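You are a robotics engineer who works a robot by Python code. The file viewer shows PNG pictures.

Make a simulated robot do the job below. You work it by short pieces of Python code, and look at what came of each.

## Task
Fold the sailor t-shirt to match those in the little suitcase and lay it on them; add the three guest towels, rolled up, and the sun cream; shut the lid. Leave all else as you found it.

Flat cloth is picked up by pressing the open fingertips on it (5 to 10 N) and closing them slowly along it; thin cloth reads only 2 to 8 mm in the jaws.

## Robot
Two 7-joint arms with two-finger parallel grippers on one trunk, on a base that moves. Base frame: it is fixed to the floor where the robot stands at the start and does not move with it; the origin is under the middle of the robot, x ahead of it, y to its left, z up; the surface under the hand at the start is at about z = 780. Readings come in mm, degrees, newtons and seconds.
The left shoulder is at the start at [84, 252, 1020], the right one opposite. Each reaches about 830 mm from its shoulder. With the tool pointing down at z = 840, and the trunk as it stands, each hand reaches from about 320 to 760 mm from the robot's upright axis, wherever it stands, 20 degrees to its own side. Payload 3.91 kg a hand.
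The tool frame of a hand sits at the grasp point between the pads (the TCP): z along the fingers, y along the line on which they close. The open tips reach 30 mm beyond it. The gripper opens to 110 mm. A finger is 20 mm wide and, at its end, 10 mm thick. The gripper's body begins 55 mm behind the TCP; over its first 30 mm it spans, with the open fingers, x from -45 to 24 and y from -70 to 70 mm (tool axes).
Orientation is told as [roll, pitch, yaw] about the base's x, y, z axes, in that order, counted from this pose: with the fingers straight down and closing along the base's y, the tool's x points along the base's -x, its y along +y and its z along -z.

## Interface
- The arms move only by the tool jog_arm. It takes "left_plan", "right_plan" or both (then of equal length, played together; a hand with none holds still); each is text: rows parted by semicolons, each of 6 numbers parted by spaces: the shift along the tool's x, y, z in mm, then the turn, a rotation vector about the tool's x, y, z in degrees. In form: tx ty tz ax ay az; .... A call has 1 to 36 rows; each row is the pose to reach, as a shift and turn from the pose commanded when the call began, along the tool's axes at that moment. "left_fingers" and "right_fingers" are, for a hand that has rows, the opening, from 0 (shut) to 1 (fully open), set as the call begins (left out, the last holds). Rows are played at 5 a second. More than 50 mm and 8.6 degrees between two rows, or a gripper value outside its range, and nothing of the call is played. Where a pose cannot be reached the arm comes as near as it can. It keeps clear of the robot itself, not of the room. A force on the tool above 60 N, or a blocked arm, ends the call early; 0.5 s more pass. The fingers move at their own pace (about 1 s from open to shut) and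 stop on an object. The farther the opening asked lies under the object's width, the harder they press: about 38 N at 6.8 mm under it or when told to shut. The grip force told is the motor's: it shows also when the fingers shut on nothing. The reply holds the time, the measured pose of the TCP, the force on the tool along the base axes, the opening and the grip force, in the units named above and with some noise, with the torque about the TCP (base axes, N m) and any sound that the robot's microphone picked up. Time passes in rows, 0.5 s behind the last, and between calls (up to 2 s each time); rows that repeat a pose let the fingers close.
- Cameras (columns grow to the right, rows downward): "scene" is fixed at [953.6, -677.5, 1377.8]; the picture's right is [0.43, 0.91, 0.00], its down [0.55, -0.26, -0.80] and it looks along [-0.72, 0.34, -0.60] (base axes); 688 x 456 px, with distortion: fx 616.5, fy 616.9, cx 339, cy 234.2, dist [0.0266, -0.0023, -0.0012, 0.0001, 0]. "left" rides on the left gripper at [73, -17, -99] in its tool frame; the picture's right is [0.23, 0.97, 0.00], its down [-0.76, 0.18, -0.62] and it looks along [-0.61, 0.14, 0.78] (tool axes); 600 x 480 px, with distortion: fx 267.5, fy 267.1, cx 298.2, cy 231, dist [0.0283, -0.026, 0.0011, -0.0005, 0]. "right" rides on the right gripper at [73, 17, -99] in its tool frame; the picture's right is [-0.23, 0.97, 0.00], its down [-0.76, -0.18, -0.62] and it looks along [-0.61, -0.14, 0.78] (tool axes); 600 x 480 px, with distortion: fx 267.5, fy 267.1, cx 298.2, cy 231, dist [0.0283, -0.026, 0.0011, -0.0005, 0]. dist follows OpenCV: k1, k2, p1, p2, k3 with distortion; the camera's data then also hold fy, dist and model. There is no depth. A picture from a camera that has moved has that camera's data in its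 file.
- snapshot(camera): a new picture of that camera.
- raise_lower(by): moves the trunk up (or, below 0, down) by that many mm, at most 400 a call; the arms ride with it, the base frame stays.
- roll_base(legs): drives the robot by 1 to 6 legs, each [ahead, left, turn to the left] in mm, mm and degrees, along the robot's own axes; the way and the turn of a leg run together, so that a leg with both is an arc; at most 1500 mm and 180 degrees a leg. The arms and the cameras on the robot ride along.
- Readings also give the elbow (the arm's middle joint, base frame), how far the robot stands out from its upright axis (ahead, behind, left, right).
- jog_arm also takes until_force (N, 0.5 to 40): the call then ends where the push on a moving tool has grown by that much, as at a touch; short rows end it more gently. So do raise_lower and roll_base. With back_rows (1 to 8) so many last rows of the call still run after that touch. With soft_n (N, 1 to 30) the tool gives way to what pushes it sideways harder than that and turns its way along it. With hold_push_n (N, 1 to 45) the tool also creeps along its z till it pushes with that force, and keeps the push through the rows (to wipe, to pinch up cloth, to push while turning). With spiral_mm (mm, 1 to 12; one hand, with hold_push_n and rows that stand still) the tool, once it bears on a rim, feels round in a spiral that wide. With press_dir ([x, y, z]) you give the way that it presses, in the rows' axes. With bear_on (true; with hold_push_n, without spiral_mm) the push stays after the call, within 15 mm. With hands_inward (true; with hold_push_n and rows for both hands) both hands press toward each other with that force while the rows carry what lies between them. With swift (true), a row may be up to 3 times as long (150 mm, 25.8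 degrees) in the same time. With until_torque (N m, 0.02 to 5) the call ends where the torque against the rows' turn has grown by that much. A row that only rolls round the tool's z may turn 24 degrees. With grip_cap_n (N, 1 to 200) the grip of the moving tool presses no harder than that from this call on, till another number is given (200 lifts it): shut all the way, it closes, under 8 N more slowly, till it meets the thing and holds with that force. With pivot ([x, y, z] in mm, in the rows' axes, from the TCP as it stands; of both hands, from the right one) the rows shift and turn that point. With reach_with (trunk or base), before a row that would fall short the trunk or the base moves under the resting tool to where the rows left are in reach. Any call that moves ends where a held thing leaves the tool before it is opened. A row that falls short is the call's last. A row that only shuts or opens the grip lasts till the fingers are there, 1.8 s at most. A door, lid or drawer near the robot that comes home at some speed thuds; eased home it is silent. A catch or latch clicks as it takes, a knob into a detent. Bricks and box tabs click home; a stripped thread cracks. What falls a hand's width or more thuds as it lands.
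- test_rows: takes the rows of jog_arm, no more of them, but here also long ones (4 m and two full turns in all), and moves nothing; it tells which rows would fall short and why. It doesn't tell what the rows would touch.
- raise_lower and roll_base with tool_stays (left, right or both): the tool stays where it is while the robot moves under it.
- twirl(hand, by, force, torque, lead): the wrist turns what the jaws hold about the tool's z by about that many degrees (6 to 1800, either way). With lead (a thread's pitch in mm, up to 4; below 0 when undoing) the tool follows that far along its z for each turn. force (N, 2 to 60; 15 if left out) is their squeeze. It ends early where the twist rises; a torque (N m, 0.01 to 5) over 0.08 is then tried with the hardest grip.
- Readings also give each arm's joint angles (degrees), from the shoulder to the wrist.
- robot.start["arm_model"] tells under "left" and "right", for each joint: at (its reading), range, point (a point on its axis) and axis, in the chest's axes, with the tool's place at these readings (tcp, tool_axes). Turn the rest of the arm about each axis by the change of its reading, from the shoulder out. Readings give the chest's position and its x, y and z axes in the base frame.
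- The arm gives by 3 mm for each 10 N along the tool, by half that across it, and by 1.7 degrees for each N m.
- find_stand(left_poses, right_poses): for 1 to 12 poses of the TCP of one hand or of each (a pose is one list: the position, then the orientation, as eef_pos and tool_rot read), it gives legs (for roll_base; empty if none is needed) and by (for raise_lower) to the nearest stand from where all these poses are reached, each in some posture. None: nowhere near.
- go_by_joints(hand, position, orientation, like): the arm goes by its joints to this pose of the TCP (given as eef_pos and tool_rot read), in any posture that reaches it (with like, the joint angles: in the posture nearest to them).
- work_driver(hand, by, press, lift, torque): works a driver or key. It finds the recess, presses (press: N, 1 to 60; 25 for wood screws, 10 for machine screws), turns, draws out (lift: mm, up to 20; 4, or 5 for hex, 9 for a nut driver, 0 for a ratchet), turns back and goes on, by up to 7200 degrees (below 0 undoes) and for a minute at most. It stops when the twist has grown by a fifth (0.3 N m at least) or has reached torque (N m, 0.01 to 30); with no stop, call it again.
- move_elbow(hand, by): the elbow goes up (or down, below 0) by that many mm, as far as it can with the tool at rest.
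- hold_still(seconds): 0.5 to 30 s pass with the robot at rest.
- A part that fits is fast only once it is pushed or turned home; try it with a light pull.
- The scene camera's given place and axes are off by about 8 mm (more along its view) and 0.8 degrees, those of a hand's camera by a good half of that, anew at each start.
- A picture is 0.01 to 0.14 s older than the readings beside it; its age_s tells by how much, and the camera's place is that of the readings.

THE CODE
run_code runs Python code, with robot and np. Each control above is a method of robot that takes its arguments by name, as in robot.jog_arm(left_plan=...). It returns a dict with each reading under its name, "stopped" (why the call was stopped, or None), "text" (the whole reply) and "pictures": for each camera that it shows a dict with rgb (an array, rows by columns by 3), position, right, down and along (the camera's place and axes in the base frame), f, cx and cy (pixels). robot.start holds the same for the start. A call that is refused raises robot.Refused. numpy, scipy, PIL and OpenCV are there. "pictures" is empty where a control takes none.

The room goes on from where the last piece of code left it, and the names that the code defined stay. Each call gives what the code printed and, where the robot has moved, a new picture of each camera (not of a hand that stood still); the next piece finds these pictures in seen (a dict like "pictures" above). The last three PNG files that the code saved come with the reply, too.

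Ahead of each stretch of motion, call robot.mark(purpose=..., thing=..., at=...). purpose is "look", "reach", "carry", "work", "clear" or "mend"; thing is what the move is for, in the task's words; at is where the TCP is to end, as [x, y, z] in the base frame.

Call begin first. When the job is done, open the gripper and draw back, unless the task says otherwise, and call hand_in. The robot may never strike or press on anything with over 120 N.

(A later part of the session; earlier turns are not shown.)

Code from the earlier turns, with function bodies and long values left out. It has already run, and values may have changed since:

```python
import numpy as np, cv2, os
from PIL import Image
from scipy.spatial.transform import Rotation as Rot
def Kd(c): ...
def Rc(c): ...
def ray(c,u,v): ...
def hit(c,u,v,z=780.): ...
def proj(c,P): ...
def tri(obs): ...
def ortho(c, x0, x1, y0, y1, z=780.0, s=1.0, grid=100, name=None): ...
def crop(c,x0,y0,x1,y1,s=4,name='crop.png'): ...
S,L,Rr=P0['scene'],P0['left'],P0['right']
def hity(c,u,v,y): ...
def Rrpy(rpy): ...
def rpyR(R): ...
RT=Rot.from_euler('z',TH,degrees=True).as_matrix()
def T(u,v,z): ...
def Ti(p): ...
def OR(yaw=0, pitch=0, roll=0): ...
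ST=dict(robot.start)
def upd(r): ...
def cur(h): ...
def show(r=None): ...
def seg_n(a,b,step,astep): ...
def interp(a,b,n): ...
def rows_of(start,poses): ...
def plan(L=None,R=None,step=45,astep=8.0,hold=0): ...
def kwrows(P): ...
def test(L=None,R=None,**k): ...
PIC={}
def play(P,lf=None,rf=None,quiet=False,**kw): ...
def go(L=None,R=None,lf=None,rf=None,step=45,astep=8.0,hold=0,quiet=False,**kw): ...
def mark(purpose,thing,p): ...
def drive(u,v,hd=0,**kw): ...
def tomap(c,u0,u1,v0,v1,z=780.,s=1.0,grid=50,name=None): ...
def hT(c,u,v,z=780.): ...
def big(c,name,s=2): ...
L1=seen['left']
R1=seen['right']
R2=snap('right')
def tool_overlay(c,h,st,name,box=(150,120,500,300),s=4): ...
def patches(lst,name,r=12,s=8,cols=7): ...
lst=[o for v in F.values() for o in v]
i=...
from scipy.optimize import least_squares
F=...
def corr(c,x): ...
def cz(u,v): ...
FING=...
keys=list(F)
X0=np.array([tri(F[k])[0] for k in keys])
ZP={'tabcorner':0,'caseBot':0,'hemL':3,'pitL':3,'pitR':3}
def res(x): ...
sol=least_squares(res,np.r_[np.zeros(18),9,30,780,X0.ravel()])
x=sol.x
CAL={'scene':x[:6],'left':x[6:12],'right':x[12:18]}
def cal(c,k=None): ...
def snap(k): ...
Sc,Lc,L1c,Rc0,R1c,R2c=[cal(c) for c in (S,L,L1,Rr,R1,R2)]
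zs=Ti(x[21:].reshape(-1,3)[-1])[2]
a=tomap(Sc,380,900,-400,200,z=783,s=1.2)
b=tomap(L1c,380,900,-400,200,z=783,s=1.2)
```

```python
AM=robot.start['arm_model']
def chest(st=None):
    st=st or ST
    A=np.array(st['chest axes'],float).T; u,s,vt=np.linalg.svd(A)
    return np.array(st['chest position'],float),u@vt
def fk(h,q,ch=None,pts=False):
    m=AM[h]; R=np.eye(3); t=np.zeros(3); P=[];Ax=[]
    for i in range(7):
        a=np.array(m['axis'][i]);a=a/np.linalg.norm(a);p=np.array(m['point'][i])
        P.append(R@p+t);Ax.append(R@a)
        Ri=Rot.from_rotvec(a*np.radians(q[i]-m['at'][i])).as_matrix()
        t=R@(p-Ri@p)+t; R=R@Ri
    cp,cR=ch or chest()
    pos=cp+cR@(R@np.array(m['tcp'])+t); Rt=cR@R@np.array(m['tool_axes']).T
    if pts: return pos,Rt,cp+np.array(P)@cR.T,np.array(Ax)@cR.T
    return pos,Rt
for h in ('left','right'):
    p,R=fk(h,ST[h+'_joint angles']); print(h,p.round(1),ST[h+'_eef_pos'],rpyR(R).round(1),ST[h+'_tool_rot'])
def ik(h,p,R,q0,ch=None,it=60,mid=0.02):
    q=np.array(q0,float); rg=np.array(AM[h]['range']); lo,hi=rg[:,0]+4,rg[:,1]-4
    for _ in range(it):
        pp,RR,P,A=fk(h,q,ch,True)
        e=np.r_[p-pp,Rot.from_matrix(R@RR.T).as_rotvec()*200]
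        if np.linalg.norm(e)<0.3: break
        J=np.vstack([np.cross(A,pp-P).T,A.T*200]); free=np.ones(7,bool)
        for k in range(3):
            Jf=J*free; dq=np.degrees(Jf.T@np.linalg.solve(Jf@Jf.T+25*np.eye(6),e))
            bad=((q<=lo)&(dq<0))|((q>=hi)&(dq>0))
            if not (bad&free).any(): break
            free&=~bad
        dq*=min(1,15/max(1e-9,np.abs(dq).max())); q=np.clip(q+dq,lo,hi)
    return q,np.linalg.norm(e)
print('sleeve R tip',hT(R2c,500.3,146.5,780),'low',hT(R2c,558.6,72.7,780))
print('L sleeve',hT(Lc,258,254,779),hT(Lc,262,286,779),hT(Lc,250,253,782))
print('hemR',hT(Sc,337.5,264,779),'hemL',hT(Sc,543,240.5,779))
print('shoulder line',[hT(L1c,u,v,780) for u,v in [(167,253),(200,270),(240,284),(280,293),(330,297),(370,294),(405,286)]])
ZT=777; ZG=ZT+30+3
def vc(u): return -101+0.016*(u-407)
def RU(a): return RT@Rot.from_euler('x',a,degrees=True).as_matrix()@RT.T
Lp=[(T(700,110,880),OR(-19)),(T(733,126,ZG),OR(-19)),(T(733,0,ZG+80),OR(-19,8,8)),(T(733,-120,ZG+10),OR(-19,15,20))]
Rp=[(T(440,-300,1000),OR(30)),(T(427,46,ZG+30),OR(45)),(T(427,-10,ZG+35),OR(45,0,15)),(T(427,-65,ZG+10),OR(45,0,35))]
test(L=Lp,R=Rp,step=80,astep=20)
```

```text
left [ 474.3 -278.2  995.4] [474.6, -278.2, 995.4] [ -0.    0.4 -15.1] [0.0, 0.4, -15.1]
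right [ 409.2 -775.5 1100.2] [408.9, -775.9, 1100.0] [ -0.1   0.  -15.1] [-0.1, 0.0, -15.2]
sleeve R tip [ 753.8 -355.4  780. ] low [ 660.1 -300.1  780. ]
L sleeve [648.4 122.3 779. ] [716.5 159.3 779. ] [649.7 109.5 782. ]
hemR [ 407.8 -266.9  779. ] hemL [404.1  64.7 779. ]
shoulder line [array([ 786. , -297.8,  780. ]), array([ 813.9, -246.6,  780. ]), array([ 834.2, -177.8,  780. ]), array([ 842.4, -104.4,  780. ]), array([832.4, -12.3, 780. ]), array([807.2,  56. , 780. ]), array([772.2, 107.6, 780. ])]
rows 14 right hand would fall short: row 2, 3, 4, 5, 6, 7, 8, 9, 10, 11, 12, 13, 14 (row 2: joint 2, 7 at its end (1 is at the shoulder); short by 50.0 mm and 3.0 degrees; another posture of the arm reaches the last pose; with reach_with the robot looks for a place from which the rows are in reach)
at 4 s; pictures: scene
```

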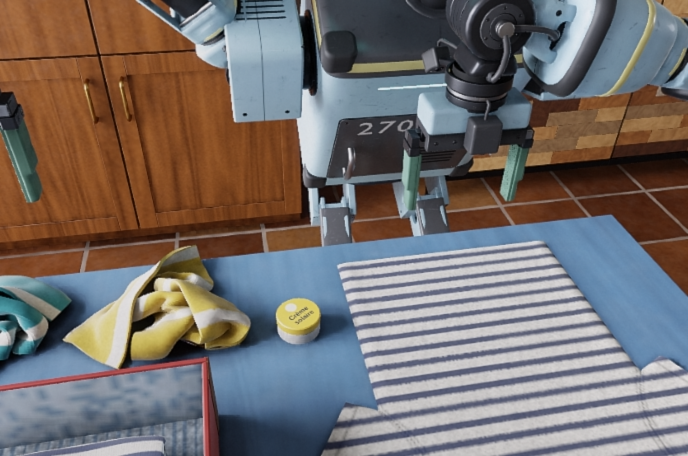

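```python
rng=np.random.default_rng(0)
def margin(h,q):
    rg=np.array(AM[h]['range']); return np.min(np.minimum(q-rg[:,0],rg[:,1]-q))
def sols(h,p,R,ch=None,n=60):
    rg=np.array(AM[h]['range']); out=[]
    for _ in range(n):
        q,e=ik(h,p,R,rng.uniform(rg[:,0],rg[:,1]),ch)
        if e<1: out.append(q)
    return out
def lsols(h,p,R,ch=None,n=80,top=14):
    ss=sols(h,p,R,ch,n); ss.sort(key=lambda q:(q[1]>90,q[5]>0,fk(h,q,ch,True)[2][3][2])); last=None
    for q in ss:
        if last is not None and np.abs(q-last).max()<14: continue
        last=q; print('  ',q.round().astype(int),'m',int(margin(h,q)),'elb',Ti(fk(h,q,ch,True)[2][3]).round())
for nm,h,p,R in [('R hemL yaw45','right',T(427,46,ZG),OR(45)),('R hemL yaw0','right',T(427,46,ZG),OR(0)),('R hemL end','right',T(427,-65,ZG),OR(45,0,35)),('R sleeve','right',T(738,-330,ZG),OR(19)),('R sleeve end','right',T(738,-80,ZG),OR(19,15,-20)),('L sleeve','left',T(733,126,ZG),OR(-19)),('L hemR','left',T(427,-248,ZG),OR(-45))]:
    print(nm); lsols(h,p,R)
```

```text
R hemL yaw45
   [ 101  -15  -76   97   68 -111   60] m 4 elb [ 473. -243.  900.]
   [ 137  -14 -102   97  100  -74   63] m 8 elb [ 492. -245. 1081.]
   [ 153  -19 -113   97  117  -58   57] m 4 elb [ 458. -220. 1154.]
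   [ 101  -15  -77   97 -112  111 -120] m 4 elb [ 474. -243.  902.]
   [ 117  -12  -88   97  -97   94 -116] m 10 elb [ 499. -254.  982.]
   [ 133  -13  -99   97  -84   78 -116] m 9 elb [ 497. -249. 1059.]
   [ 146  -17 -109   97  -70   64 -120] m 6 elb [ 474. -231. 1127.]
R hemL yaw0
   [ 101  -15  -76   97   68 -111  105] m 4 elb [ 473. -243.  900.]
   [121 -12 -91  97  87 -90 109] m 10 elb [ 500. -254. 1000.]
   [ 136  -14 -101   97   99  -75  109] m 9 elb [ 493. -246. 1076.]
   [ 153  -19 -113   97  117  -58  102] m 4 elb [ 458. -220. 1153.]
   [ 102  -14  -77   97 -111  110  -75] m 5 elb [ 476. -244.  906.]
   [119 -12 -90  97 -95  92 -71] m 10 elb [ 500. -254.  991.]
   [ 153  -19 -113   97  -63   58  -78] m 4 elb [ 458. -220. 1153.]
R hemL end
   [  60    3  -44  133   48 -111   33] m 4 elb [ 345. -354.  728.]
   [ 89  23 -69 133  63 -81  54] m 10 elb [ 447. -457.  845.]
   [105  26 -84 133  66 -66  61] m 10 elb [ 477. -475.  919.]
   [ 136   22 -112  133   67  -38   76] m 10 elb [ 497. -455. 1073.]
   [ 164    3 -137  133   11  -10  148] m 5 elb [ 452. -351. 1218.]
   [  62    6  -46  133 -130  108 -144] m 6 elb [ 356. -367.  735.]
   [  78   17  -59  133 -121   92 -132] m 10 elb [ 415. -430.  793.]
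   [  94   24  -74  133 -116   76 -124] m 10 elb [ 458. -465.  868.]
   [ 111   27  -89  133 -113   61 -117] m 10 elb [ 484. -477.  947.]
   [ 125   25 -102  133 -112   48 -110] m 10 elb [ 496. -470. 1018.]
R sleeve
   [ 101   24  -49   71   58 -109   14] m 5 elb [ 477. -470.  913.]
   [ 108   28  -63   71   69 -102   18] m 12 elb [ 479. -489.  945.]
   [ 149   19 -143   71  131  -61   10] m 4 elb [ 484. -448. 1130.]
   [ 109   29  -65   71 -109  101 -162] m 10 elb [ 479. -490.  949.]
   [ 128   31 -100   71  -84   83 -160] m 12 elb [ 483. -500. 1034.]
   [ 137   28 -117   71  -72   75 -162] m 10 elb [ 484. -489. 1073.]
   [ 145   23 -134   71  -58   66 -166] m 6 elb [ 484. -465. 1112.]
R sleeve end
   [ 101  -19  -44   47    9 -110   20] m 4 elb [ 473. -226.  918.]
   [ 115  -12  -79   47   51 -101   35] m 11 elb [ 499. -258.  974.]
   [ 133  -14 -119   47   94  -83   41] m 8 elb [ 497. -246. 1052.]
   [ 139  -19 -134   47  112  -76   39] m 4 elb [ 486. -228. 1077.]
   [ 111  -13  -69   47 -140  104 -148] m 10 elb [ 494. -253.  956.]
   [ 118  -11  -85   47 -123   99 -143] m 11 elb [ 501. -260.  986.]
   [ 127  -12 -104   47 -102   90 -140] m 11 elb [ 502. -257. 1024.]
   [ 133  -15 -120   47  -85   83 -139] m 8 elb [ 496. -245. 1054.]
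   [ 139  -19 -135   47  -67   75 -141] m 4 elb [ 485. -226. 1078.]
L sleeve
   [ 100   24  -47   73   57 -111   14] m 4 elb [474. 267. 907.]
   [ 107   29  -62   73   69 -103   19] m 12 elb [476. 288. 943.]
   [117  32 -81  73  83 -93  21] m 22 elb [479. 301. 988.]
   [ 132   31 -108   73  101  -79   21] m 35 elb [ 481.  296. 1052.]
   [ 143   26 -127   73  116  -69   17] m 19 elb [ 482.  275. 1099.]
   [ 100   24  -47   73 -123  111 -166] m 4 elb [474. 266. 907.]
   [ 110   30  -67   73 -107  100 -161] m 11 elb [477. 292. 954.]
   [ 120   32  -86   73  -94   90 -159] m 13 elb [ 479.  302. 1000.]
   [ 140   28 -122   73  -69   72 -162] m 10 elb [ 482.  283. 1086.]
L hemR
   [ 101  -14  -76   98   68 -111   60] m 4 elb [474.  40. 900.]
   [115 -12 -86  98  81 -97  64] m 10 elb [497.  51. 967.]
   [ 141  -15 -105   98  104  -69   62] m 8 elb [ 486.   37. 1102.]
   [ 101  -14  -77   98 -112  111 -120] m 4 elb [475.  40. 901.]
   [ 123  -12  -92   98  -92   89 -115] m 11 elb [ 501.   51. 1008.]
   [ 151  -18 -112   98  -65   59 -122] m 5 elb [ 463.   21. 1147.]
at 4 s; pictures: none, as the robot has not moved
```

```python
q0=np.array(ST['right_joint angles'])
for tgt,yaw in (((440,20,900),45),((450,-250,960),20)):
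    q1,e=ik('right',T(*tgt),OR(yaw),[137,-10,-102,97,100,-74,63]); print(q1.round(),e)
    for s in np.linspace(0,1,11):
        p,R,P,A=fk('right',q0+(q1-q0)*s,None,True); print(round(s,1),Ti(p).round(),(RT.T@R[:,2]).round(2),'elb',Ti(P[3]).round(),'wr',Ti(P[5]).round())
```

```text
[144.  -7. -93.  99. 108. -81.  60.] 0.09528256411437468
0.0 [ 600. -639. 1100.] [-0. -0. -1.] elb [ 306. -552. 1260.] wr [ 601. -639. 1290.]
0.1 [ 599. -691. 1081.] [ 0.43  0.32 -0.84] elb [ 240. -618. 1218.] wr [ 517. -752. 1241.]
0.2 [ 617. -729. 1056.] [ 0.77  0.44 -0.47] elb [ 200. -663. 1146.] wr [ 470. -812. 1144.]
0.3 [ 654. -744. 1017.] [ 0.93  0.35 -0.1 ] elb [ 197. -686. 1062.] wr [ 478. -811. 1035.]
0.4 [ 717. -712.  965.] [0.97 0.21 0.08] elb [ 232. -683.  984.] wr [ 531. -752.  950.]
0.5 [ 792. -607.  924.] [0.98 0.19 0.04] elb [ 298. -655.  932.] wr [ 606. -642.  916.]
0.6 [ 841. -429.  916.] [ 0.93  0.36 -0.1 ] elb [ 376. -605.  916.] wr [ 665. -498.  936.]
0.7 [ 816. -220.  938.] [ 0.72  0.63 -0.3 ] elb [ 449. -538.  938.] wr [ 680. -340.  994.]
0.8 [707. -47. 954.] [ 0.36  0.75 -0.55] elb [ 499. -457.  991.] wr [ 638. -190. 1059.]
0.9 [560.  35. 937.] [ 0.06  0.53 -0.85] elb [ 514. -370. 1060.] wr [ 549.  -65. 1098.]
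1.0 [440.  20. 900.] [-0.  0. -1.] elb [ 491. -282. 1127.] wr [ 440.   20. 1090.]
[154.  42. -94. 132. 117. -87.  68.] 0.061893275382038766
0.0 [ 600. -639. 1100.] [-0. -0. -1.] elb [ 306. -552. 1260.] wr [ 601. -639. 1290.]
0.1 [ 602. -663. 1103.] [ 0.42  0.28 -0.86] elb [ 239. -599. 1241.] wr [ 523. -717. 1267.]
0.2 [ 612. -683. 1113.] [ 0.75  0.42 -0.52] elb [ 189. -637. 1198.] wr [ 470. -763. 1211.]
0.3 [ 628. -702. 1116.] [ 0.92  0.37 -0.14] elb [ 164. -666. 1141.] wr [ 454. -772. 1142.]
0.4 [ 655. -703. 1098.] [0.97 0.22 0.08] elb [ 168. -683. 1081.] wr [ 471. -745. 1083.]
0.5 [ 695. -659. 1064.] [0.99 0.13 0.07] elb [ 199. -688. 1033.] wr [ 507. -684. 1051.]
0.6 [ 728. -558. 1034.] [ 0.97  0.22 -0.09] elb [ 249. -681. 1006.] wr [ 543. -599. 1051.]
0.7 [ 720. -420. 1016.] [ 0.84  0.43 -0.32] elb [ 307. -664. 1006.] wr [ 559. -501. 1076.]
0.8 [ 654. -294.  999.] [ 0.56  0.57 -0.59] elb [ 361. -637. 1033.] wr [ 546. -403. 1112.]
0.9 [ 550. -232.  976.] [ 0.23  0.44 -0.87] elb [ 399. -600. 1084.] wr [ 506. -316. 1141.]
1.0 [ 450. -250.  960.] [ 0. -0. -1.] elb [ 414. -557. 1150.] wr [ 450. -250. 1150.]
at 4 s; pictures: none, as the robot has not moved
```

```python
mark('reach','left sleeve of the sailor t-shirt',T(725,120,905))
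go(L=[(T(725,120,905),OR(-19))],quiet=True)
tg=T(445,-190,985); q1,e=ik('right',tg,OR(30),[150,30,-94,130,115,-85,65]); print(q1.round(),e)
mark('reach','left hem corner of the sailor t-shirt',tg)
def gbj(h,p,R,like=None):
    a=dict(hand=h,position=[float(x) for x in p],orientation=[float(x) for x in rpyR(R)])
    if like is not None: a['like']=[float(x) for x in like]
    r=upd(robot.go_by_joints(**a)); show(r); return r
gbj('right',tg,OR(30),q1)
Lx=snap('left'); Rx=snap('right')
tomap(Lx,620,880,-60,220,z=780,s=3,grid=20,name='m1.png')
tomap(Rx,340,700,-330,150,z=780,s=2,grid=20,name='m2.png')
```

```text
| left joints allow a turn about the tool's z of: [190.0, -150.0]
[155.  31. -90. 126. 120. -88.  64.] 0.047953465873686575
l uvz [724.5 120.4 905.5] zaxis [-0. -0. -1.] yaxis [ 0.32  0.95 -0.  ] F [ 0.1  0.1 -0.1] open 110.2 gf 0.1 q [130, 32, -86, 74, 93, -98, 23] elb [ 478.  301. 1052.]
r uvz [ 445.  -190.2  985.2] zaxis [-0.  0. -1.] yaxis [-0.5   0.87  0.  ] F [ 0.1 -0.1 -0.3] open 110.2 gf 0.0 q [152, 31, -87, 126, 119, -90, 65] elb [ 448. -499. 1161.]
t 12.8 base uv [  98. -104.] hd 0.1 chest [ 166. -102. 1032.] travel [-281.0, 234.0] out [680.0, 320.0, 470.0, 460.0]
at 13 s; pictures: scene, right, left, m1.png, m2.png
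```

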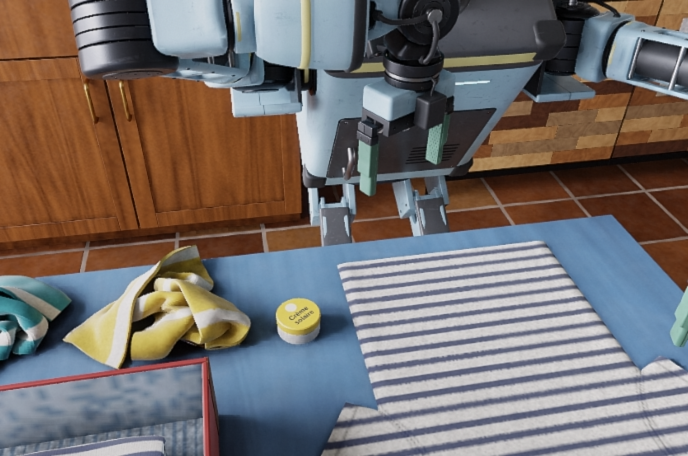

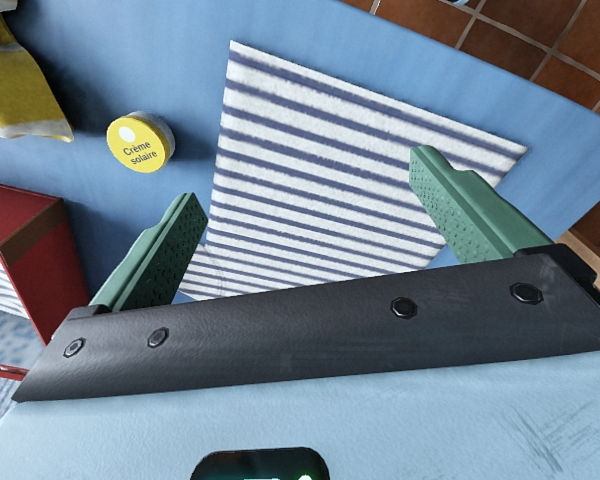

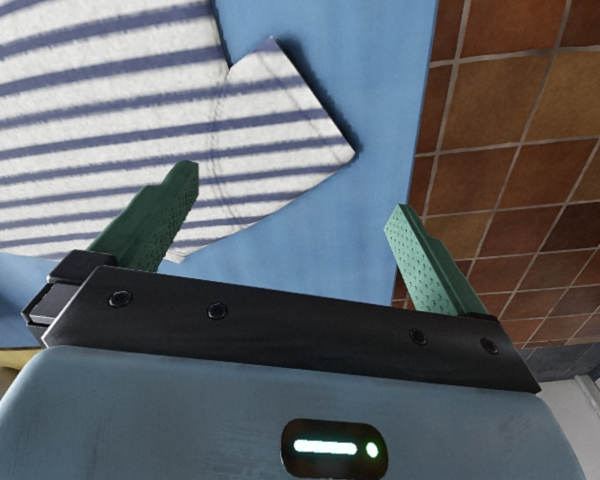

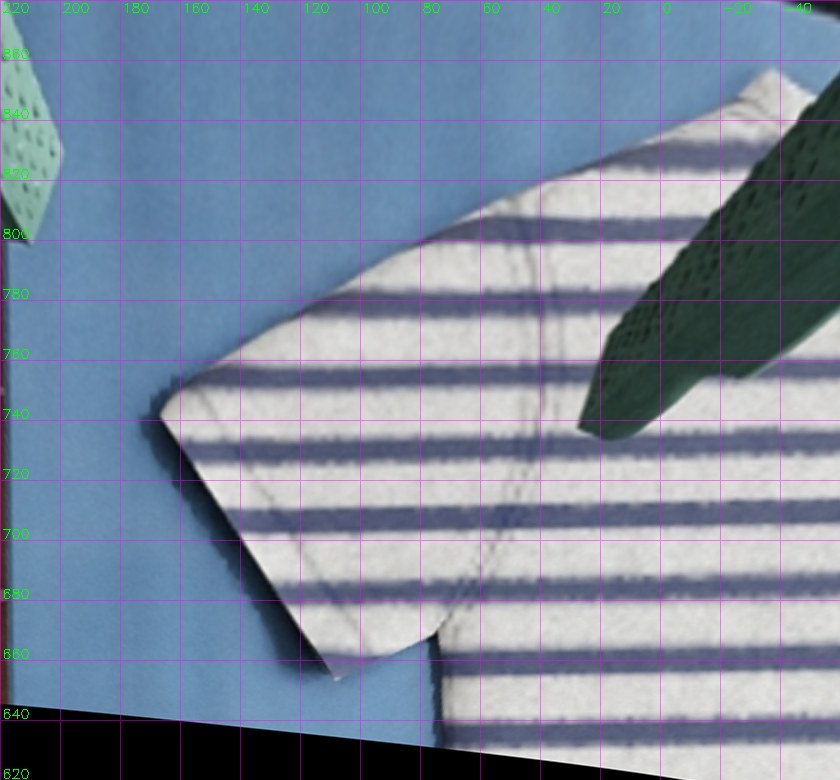

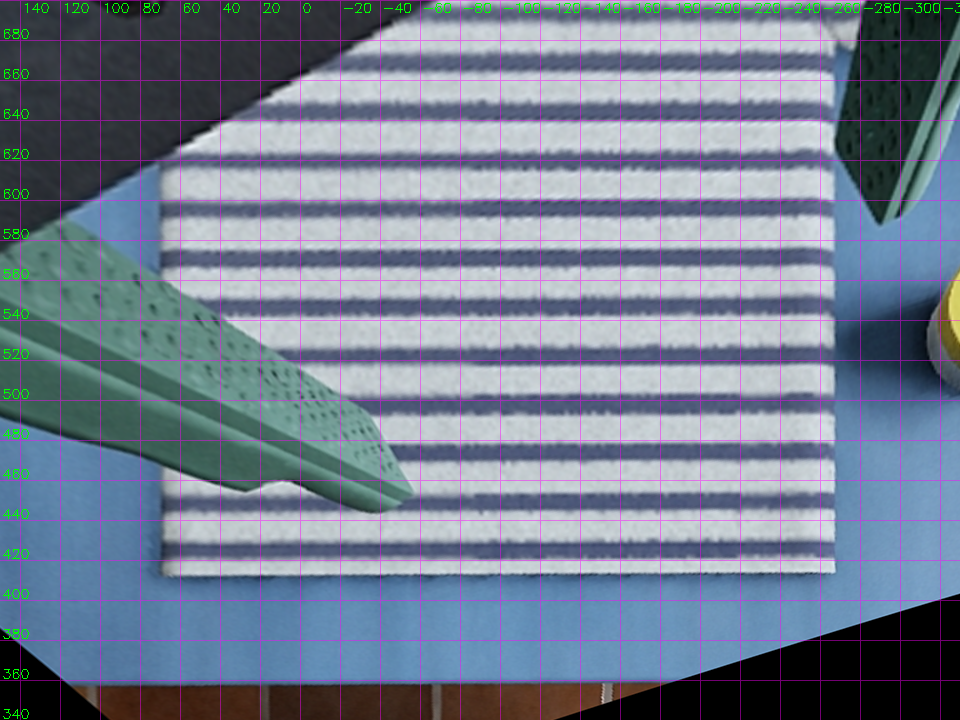

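```python
Lw=[(T(734,128,870),OR(-14)),(T(737,133,824),OR(-13))]
Rw=[(T(434,30,870),OR(44)),(T(432,48,824),OR(45))]
test(L=Lw,R=Rw)
mark('reach','left sleeve and hem corner of the sailor t-shirt',Lw[-1][0])
go(L=Lw,R=Rw,lf=0.38,rf=0.34)
Lx=snap('left'); Rx=snap('right')
def markpts(im,pts,u1,v1,s,col=(255,0,0)):
    for p in pts: cv2.circle(im,(int((v1-p[1])*s),int((u1-p[0])*s)),3,col,-1)
def tips(h):
    p,R=cur(h);o=ST[h+'_opening']/2
    return [Ti(p+R@np.array([x,sy*y,30])) for sy in(-1,1) for x in(-9,9) for y in(o,o+10)]
def handmap(h,r=70,z=781,s=4,c=None):
    c=c or snap(h); p=Ti(cur(h)[0]+cur(h)[1][:,2]*30); u0,u1,v0,v1=int(p[0]-r),int(p[0]+r),int(p[1]-r),int(p[1]+r)
    im=tomap(c,u1-2*r,u1,v1-2*r,v1,z=z,s=s,grid=20); markpts(im,tips(h),u1,v1,s); return im
Image.fromarray(np.hstack([handmap('left'),handmap('right')])).save('m1.png')
```

```text
rows 8 every row is in reach
  | left joints allow a turn about the tool's z of: [190.0, -140.0]
  | right joints allow a turn about the tool's z of: [50.0, -230.0]
l uvz [738.  133.  823.6] zaxis [ 0.  0. -1.] yaxis [0.23 0.97 0.  ] F [-0.1 -0.  -0.3] open 42.2 gf 0.0 q [123, 32, -89, 71, 89, -90, 26] elb [ 480.  302. 1014.]
r uvz [431.4  47.8 823.3] zaxis [ 0. -0. -1.] yaxis [-0.71  0.71 -0.  ] F [ 0.1 -0.1 -0.3] open 37.7 gf 0.0 q [128, -13, -94, 96, 93, -86, 64] elb [ 500. -252. 1036.]
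t 15.3 base uv [  99. -104.] hd 0.1 chest [ 166. -102. 1032.] travel [-281.0, 234.0] out [690.0, 320.0, 470.0, 320.0]
at 15 s; pictures: scene, right, left, m1.png
```

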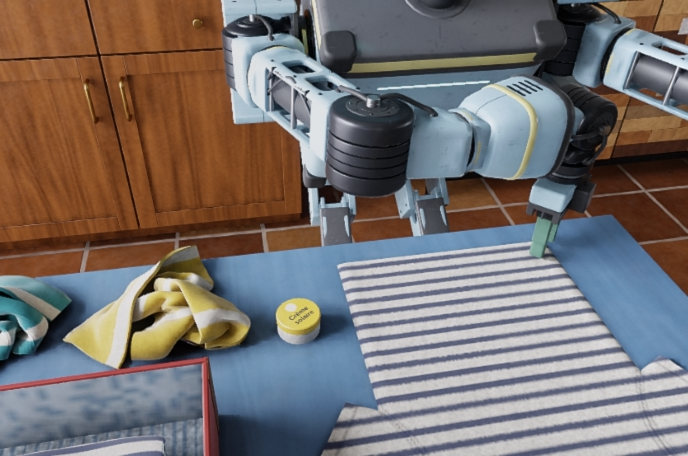

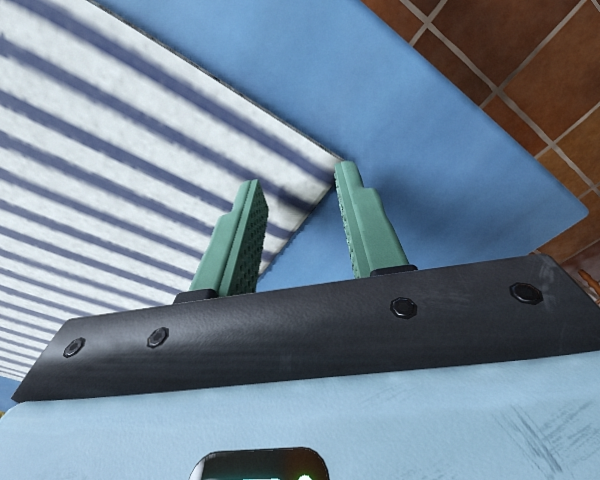

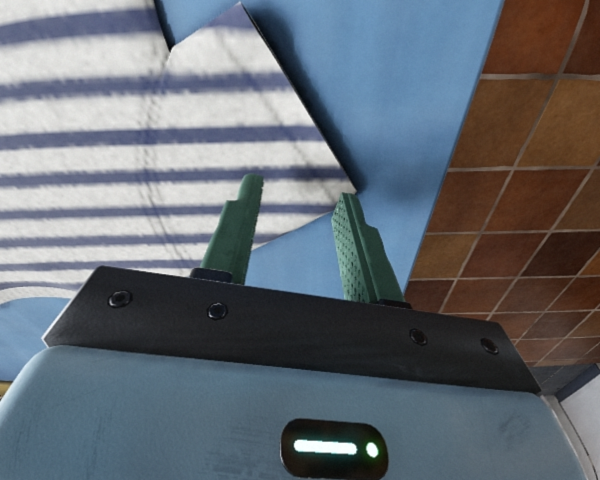

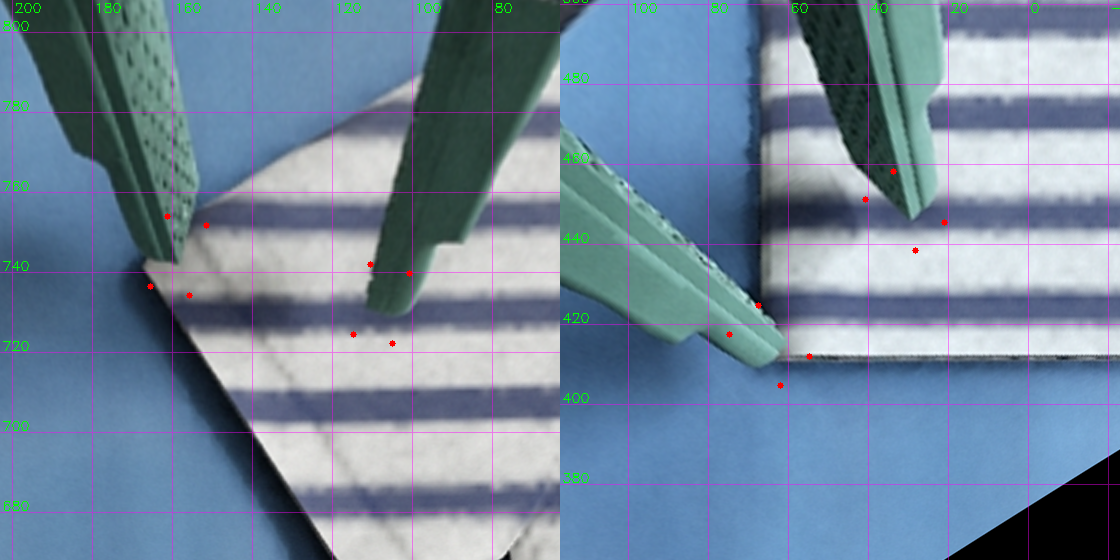

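```python
def rel(h,x=0,y=0,z=0):
    p,R=cur(h); return (p+R@np.array([x,y,z],float),R)
P={'left':[rel('left',0,-2,7)]*4,'right':[rel('right',0,-5,7)]*4}
r=play(P,hold_push_n=7)
```

```text
| left joints allow a turn about the tool's z of: [190.0, -140.0]
  | right joints allow a turn about the tool's z of: [100.0, -230.0]
l uvz [736.9 130.6 809.7] zaxis [ 0.  0. -1.] yaxis [0.23 0.97 0.  ] F [0.1 1.2 7.5] open 42.2 gf 0.1 q [122, 32, -89, 71, 88, -89, 26] elb [ 479.  301. 1007.]
r uvz [435.3  44.  813.7] zaxis [ 0.  0. -1.] yaxis [-0.71  0.71 -0.  ] F [ 0.6 -0.3  7.5] open 37.7 gf 0.2 q [127, -12, -95, 96, 92, -85, 63] elb [ 501. -256. 1031.]
t 16.3 base uv [  99. -104.] hd 0.1 chest [ 165. -103. 1033.] travel [-281.0, 234.0] out [690.0, 320.0, 470.0, 320.0]
at 16 s; pictures: scene, right, left
```

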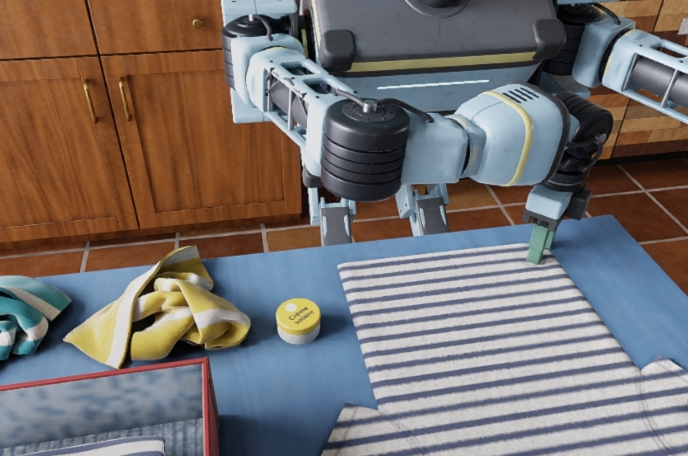

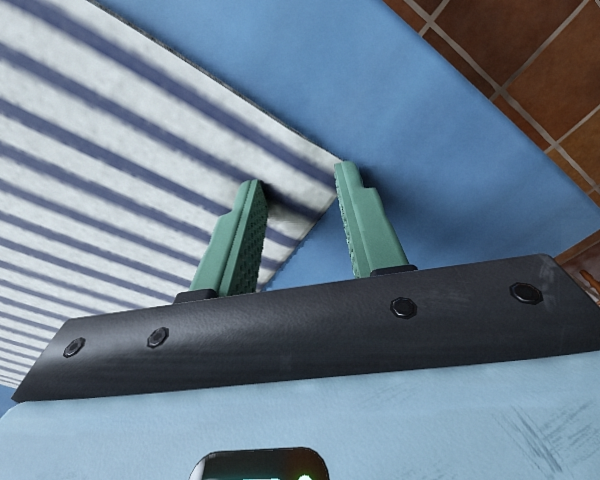

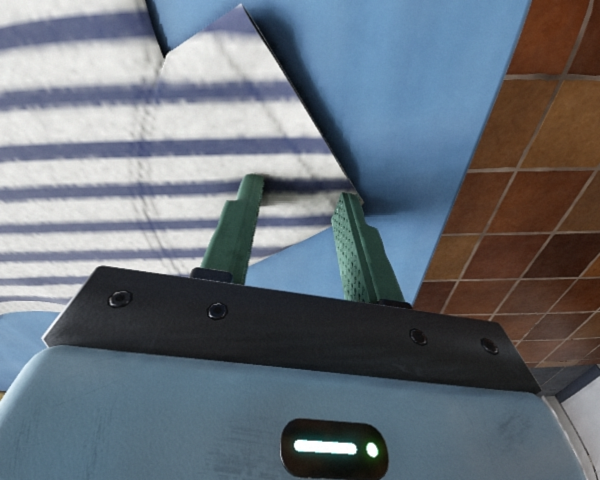

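```python
P={'left':[rel('left',0,-y,0) for y in (3,6,9,12,15,15,15)],'right':[rel('right',0,-y,0) for y in (2.5,5,7.5,10,12.5,12.5,12.5)]}
r=play(P,lf=0,rf=0,hold_push_n=7,grip_cap_n=35)
Image.fromarray(np.hstack([handmap('left',r=90,s=3),handmap('right',r=90,s=3)])).save('m1.png')
```

```text
| left joints allow a turn about the tool's z of: [200.0, -140.0]
  | right joints allow a turn about the tool's z of: [110.0, -230.0]
l uvz [733.6 117.1 809.8] zaxis [ 0.01  0.   -1.  ] yaxis [0.23 0.97 0.01] F [-0.2  1.7  7.5] open 3.1 gf 17.6 q [122, 31, -89, 72, 87, -89, 28] elb [ 482.  296. 1006.]
r uvz [443.5  35.8 813.8] zaxis [ 0.  0. -1.] yaxis [-0.71  0.71  0.  ] F [-0.6  1.6  6.6] open 3.1 gf 26.3 q [127, -10, -95, 97, 91, -85, 62] elb [ 505. -266. 1031.]
t 17.9 base uv [  99. -104.] hd 0.1 chest [ 165. -102. 1033.] travel [-281.0, 234.0] out [690.0, 320.0, 470.0, 320.0]
at 18 s; pictures: scene, right, left, m1.png
```

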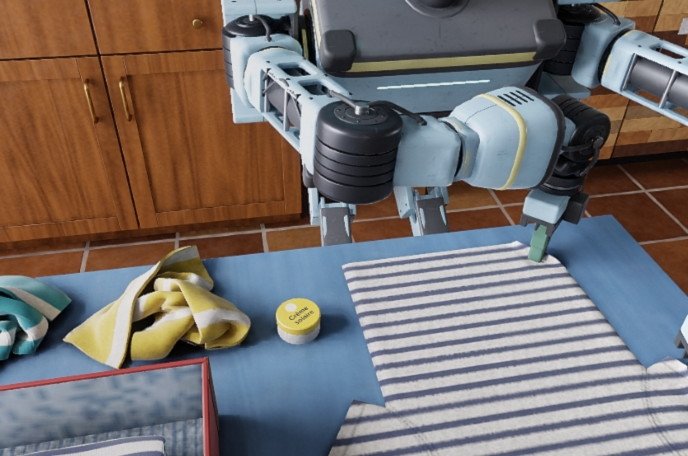

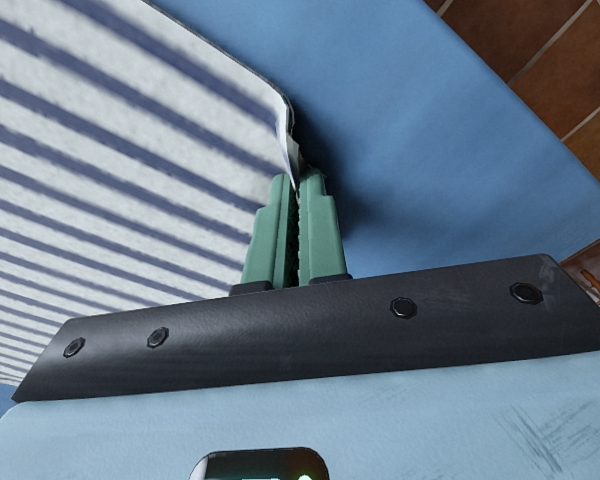

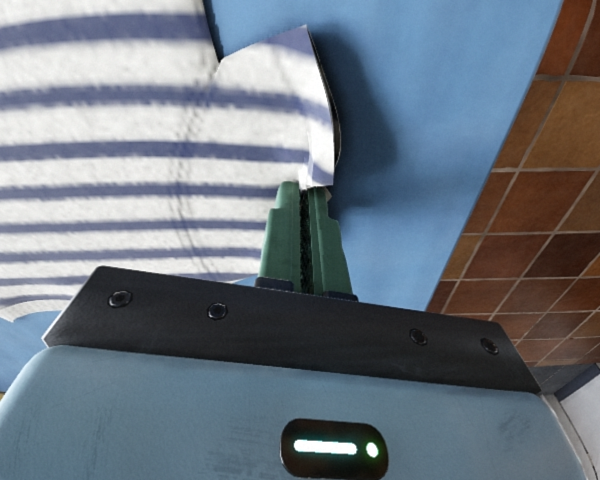

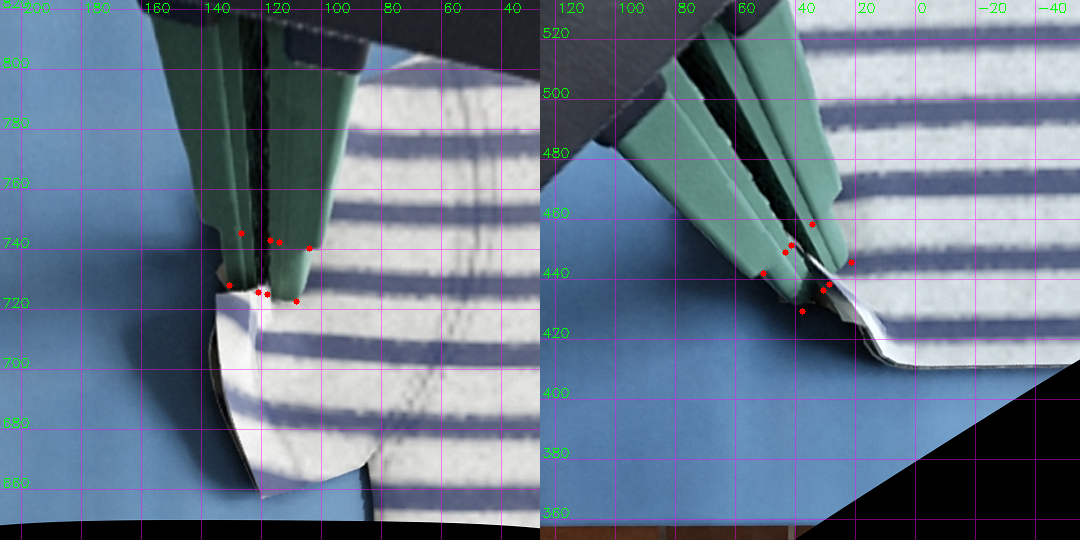

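```python
S1=snap('scene')
a=tomap(Sc,380,780,-380,200,z=780,s=1.2,grid=20); b=tomap(S1,380,780,-380,200,z=780,s=1.2,grid=20)
Image.fromarray(np.hstack([a,b])).save('m1.png')
patches([(S1,342.5,265),(S1,385,408),(S1,354,401),(Sc,337.5,264),(Sc,377.2,410.5),(Sc,345.5,402.2)],'c1.png',cols=6)
for c,u,v in [(S1,342.5,265),(S1,385,408),(S1,354,401),(Sc,337.5,264),(Sc,377.2,410.5),(Sc,345.5,402.2)]: print(hT(c,u,v,779))
```

```text
[ 411.3 -259.9  779. ]
[ 673.4 -256.5  779. ]
[ 657.6 -290.5  779. ]
[ 407.8 -266.9  779. ]
[ 675.3 -266.3  779. ]
[ 657.6 -300.8  779. ]
at 18 s; pictures: m1.png, c1.png
```

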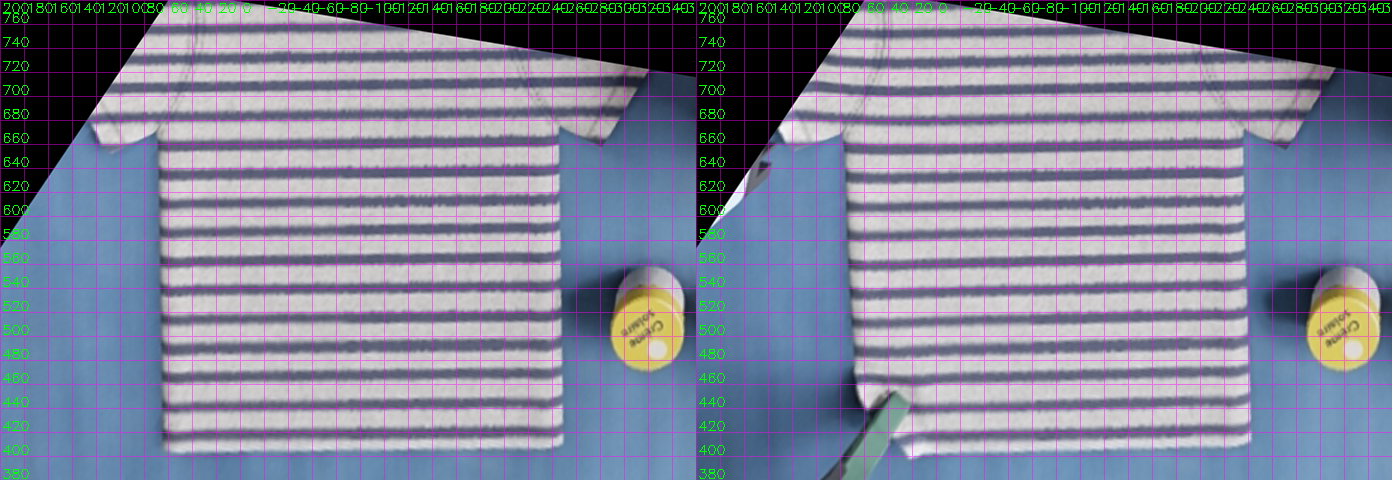

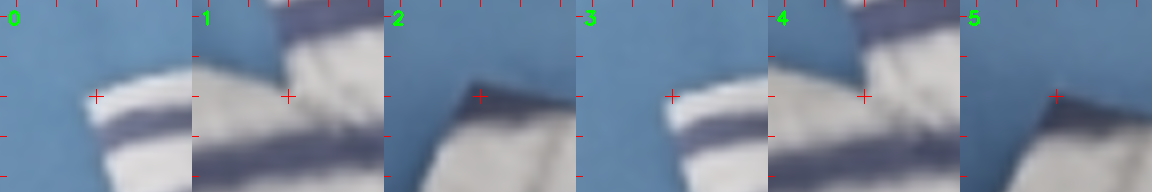

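```python
def tipP(h): p,R=cur(h); return Ti(p+R[:,2]*30)
def fromtip(t,R): return (T(*t)-R[:,2]*30,R)
def arc(t0,t1,hh,o0,o1,n):
    out=[]
    for k in range(1,n+1):
        s=k/n; s2=0.5*s+0.5*(3*s*s-2*s**3); c=(1-np.cos(np.pi*s2))/2
        t=np.array(t0)+(np.array(t1)-np.array(t0))*c; t[2]+=hh*np.sin(np.pi*s2)
        o=np.array(o0)+(np.array(o1)-np.array(o0))*s
        out.append(fromtip(t,OR(*o)))
    return out
tl,tr=tipP('left'),tipP('right'); print(tl,tr)
P={'left':arc(tl,(739,-102,tl[2]+14),88,(-13,0,0),(10,14,20),14),
   'right':arc(tr,(446,-35,tr[2]+13),30,(45,0,0),(-25,8,28),14)}
print(robot.test_rows(**kwrows(P))['text'])
def simq(h,poses,ch=None):
    q=np.array(ST[h+'_joint angles']); out=[]
    for p,R in poses:
        q,e=ik(h,p,R,q,ch); out.append((q.round().astype(int).tolist(),round(e,1),Ti(fk(h,q,ch,True)[2][3]).round().tolist(),Ti(fk(h,q,ch,True)[2][5]).round().tolist()))
    return out
print(simq('left',P['left'])[-1]);print(simq('right',P['right'])[-1])
```

```text
[733.87667925 117.23274593 779.8011423 ] [443.60097368  35.83947968 783.80018277]
every row is in reach
([126, -8, -98, 52, 74, -94, 70], np.float64(0.0), [506.0, 72.0, 1023.0], [687.0, -176.0, 994.0])
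([117, 19, -90, 131, 64, -70, 140], np.float64(0.0), [503.0, -434.0, 980.0], [417.0, -138.0, 989.0])
at 18 s; pictures: scene
```

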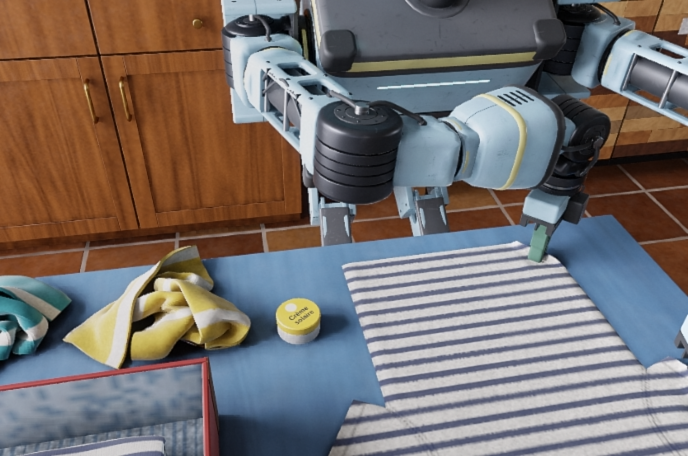

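```python
mark('work','fold the left side of the sailor t-shirt',P['left'][-1][0])
r=play(P)
S1=snap('scene'); tomap(S1,380,800,-380,200,z=780,s=2,grid=20,name='m1.png')
```

```text
| left joints allow a turn about the tool's z of: [240.0, -100.0]
  | right joints allow a turn about the tool's z of: [60.0, -360.0]
l uvz [ 730.8 -113.   817.9] zaxis [ 0.23  0.33 -0.91] yaxis [-0.21  0.93  0.29] F [ 0.1 -0.6  1. ] open 3.1 gf 16.9 q [125, -8, -97, 52, 72, -95, 70] elb [ 508.   74. 1018.]
r uvz [442.8 -49.5 821. ] zaxis [ 0.14  0.47 -0.87] yaxis [0.39 0.79 0.48] F [ 0.6 -0.   0.5] open 3.1 gf 26.2 q [117, 19, -91, 131, 64, -70, 140] elb [ 504. -435.  978.]
t 21.2 base uv [  98. -104.] hd 0.1 chest [ 165. -102. 1032.] travel [-281.0, 234.0] out [660.0, 320.0, 320.0, 390.0]
at 21 s; pictures: scene, right, left, m1.png
```

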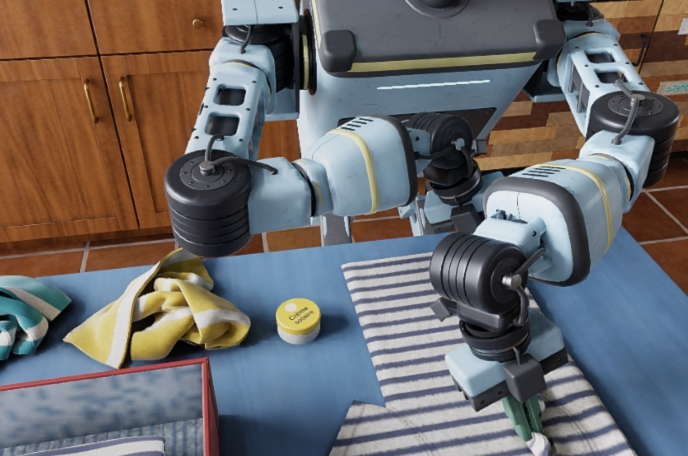

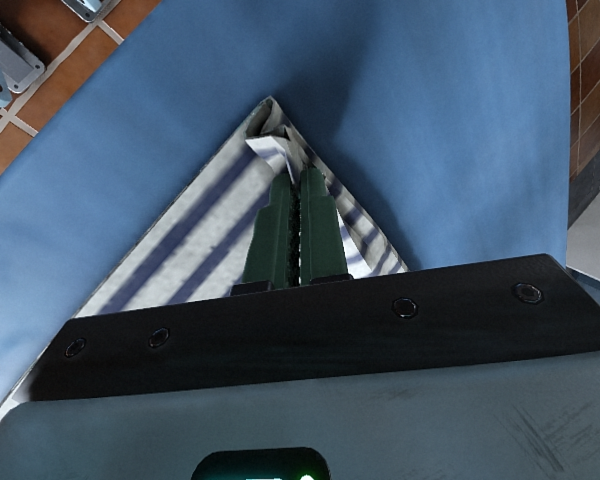

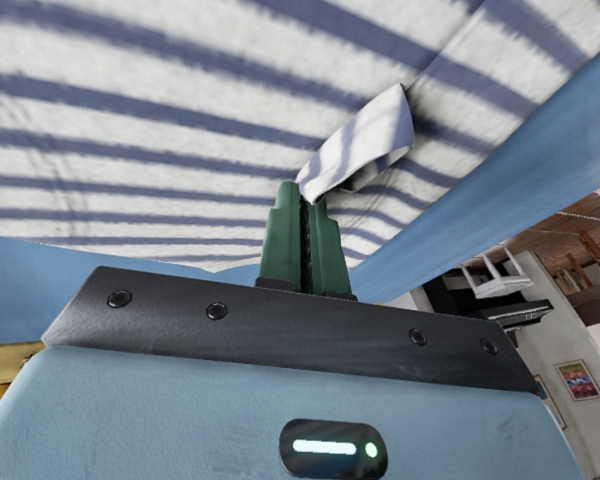

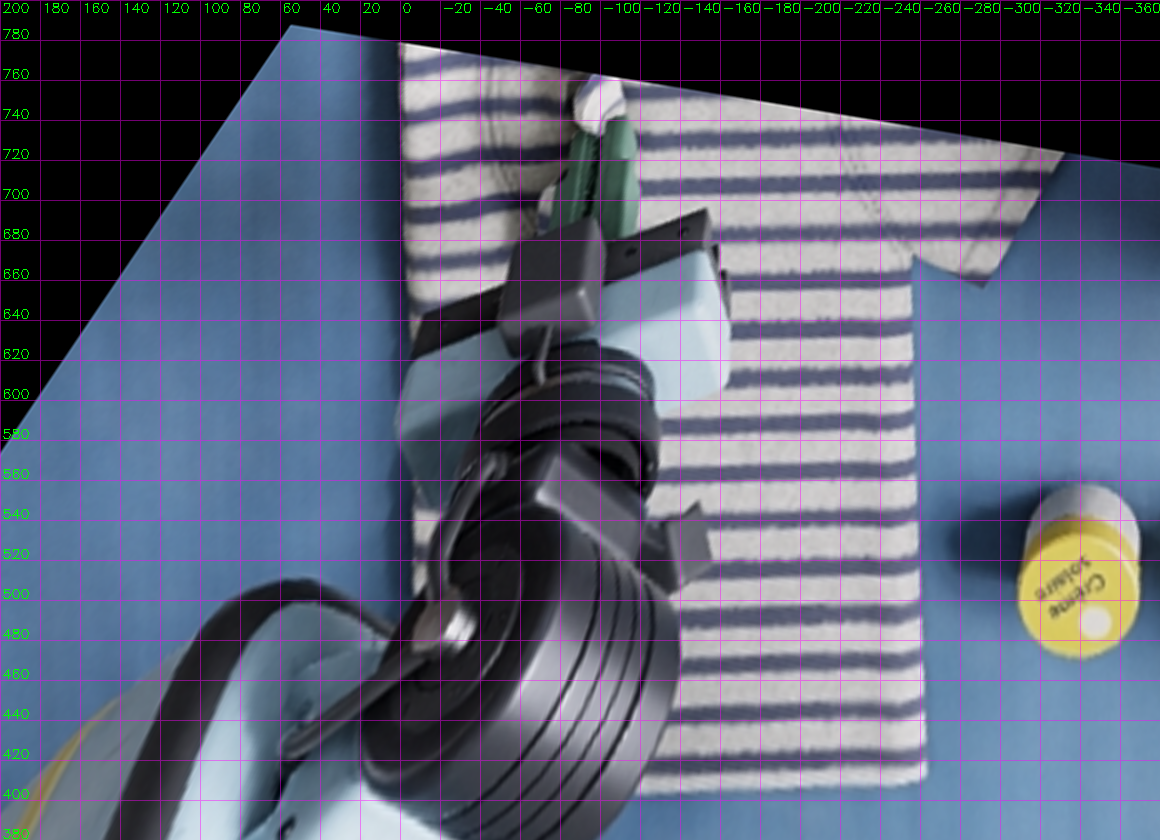

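```python
pl,Rl=cur('left');pr,Rr_=cur('right')
mark('clear','left side of the sailor t-shirt',pl+T(0,-30,80))
Lw=[(pl+T(0,-3,2),Rl),(pl+T(0,-8,4),Rl),(pl+T(0,-18,12),Rl),(pl+T(-5,-28,40),Rl),(T(690,-120,920),OR(0,5,8))]
Rw=[(pr+T(0,-3,2),Rr_),(pr+T(0,-8,4),Rr_),(pr+T(0,-18,12),Rr_),(pr+T(0,-35,40),Rr_),(T(470,-230,930),OR(-10,0,8))]
r=go(L=Lw,R=Rw,lf=0.36,rf=0.36)
S1=snap('scene'); tomap(S1,380,800,-380,200,z=783,s=2,grid=20,name='m1.png')
```

```text
| left joints allow a turn about the tool's z of: [230.0, -110.0]
  | right joints allow a turn about the tool's z of: [70.0, -270.0]
l uvz [ 690.3 -120.5  918.6] zaxis [ 0.09  0.14 -0.99] yaxis [-0.    0.99  0.14] F [ 0.  -0.1  0.1] open 39.8 gf 0.1 q [128, -2, -80, 62, 80, -105, 62] elb [ 512.  110. 1051.]
r uvz [ 471.1 -229.7  930.7] zaxis [-0.01  0.13 -0.99] yaxis [0.17 0.98 0.13] F [ 0.2  0.1 -0.1] open 39.1 gf 0.0 q [132, 43, -79, 131, 106, -91, 100] elb [ 443. -557. 1066.]
t 24.5 base uv [  98. -104.] hd 0.1 chest [ 165. -102. 1034.] travel [-281.0, 234.0] out [630.0, 320.0, 310.0, 520.0]
at 25 s; pictures: scene, right, left, m1.png
```

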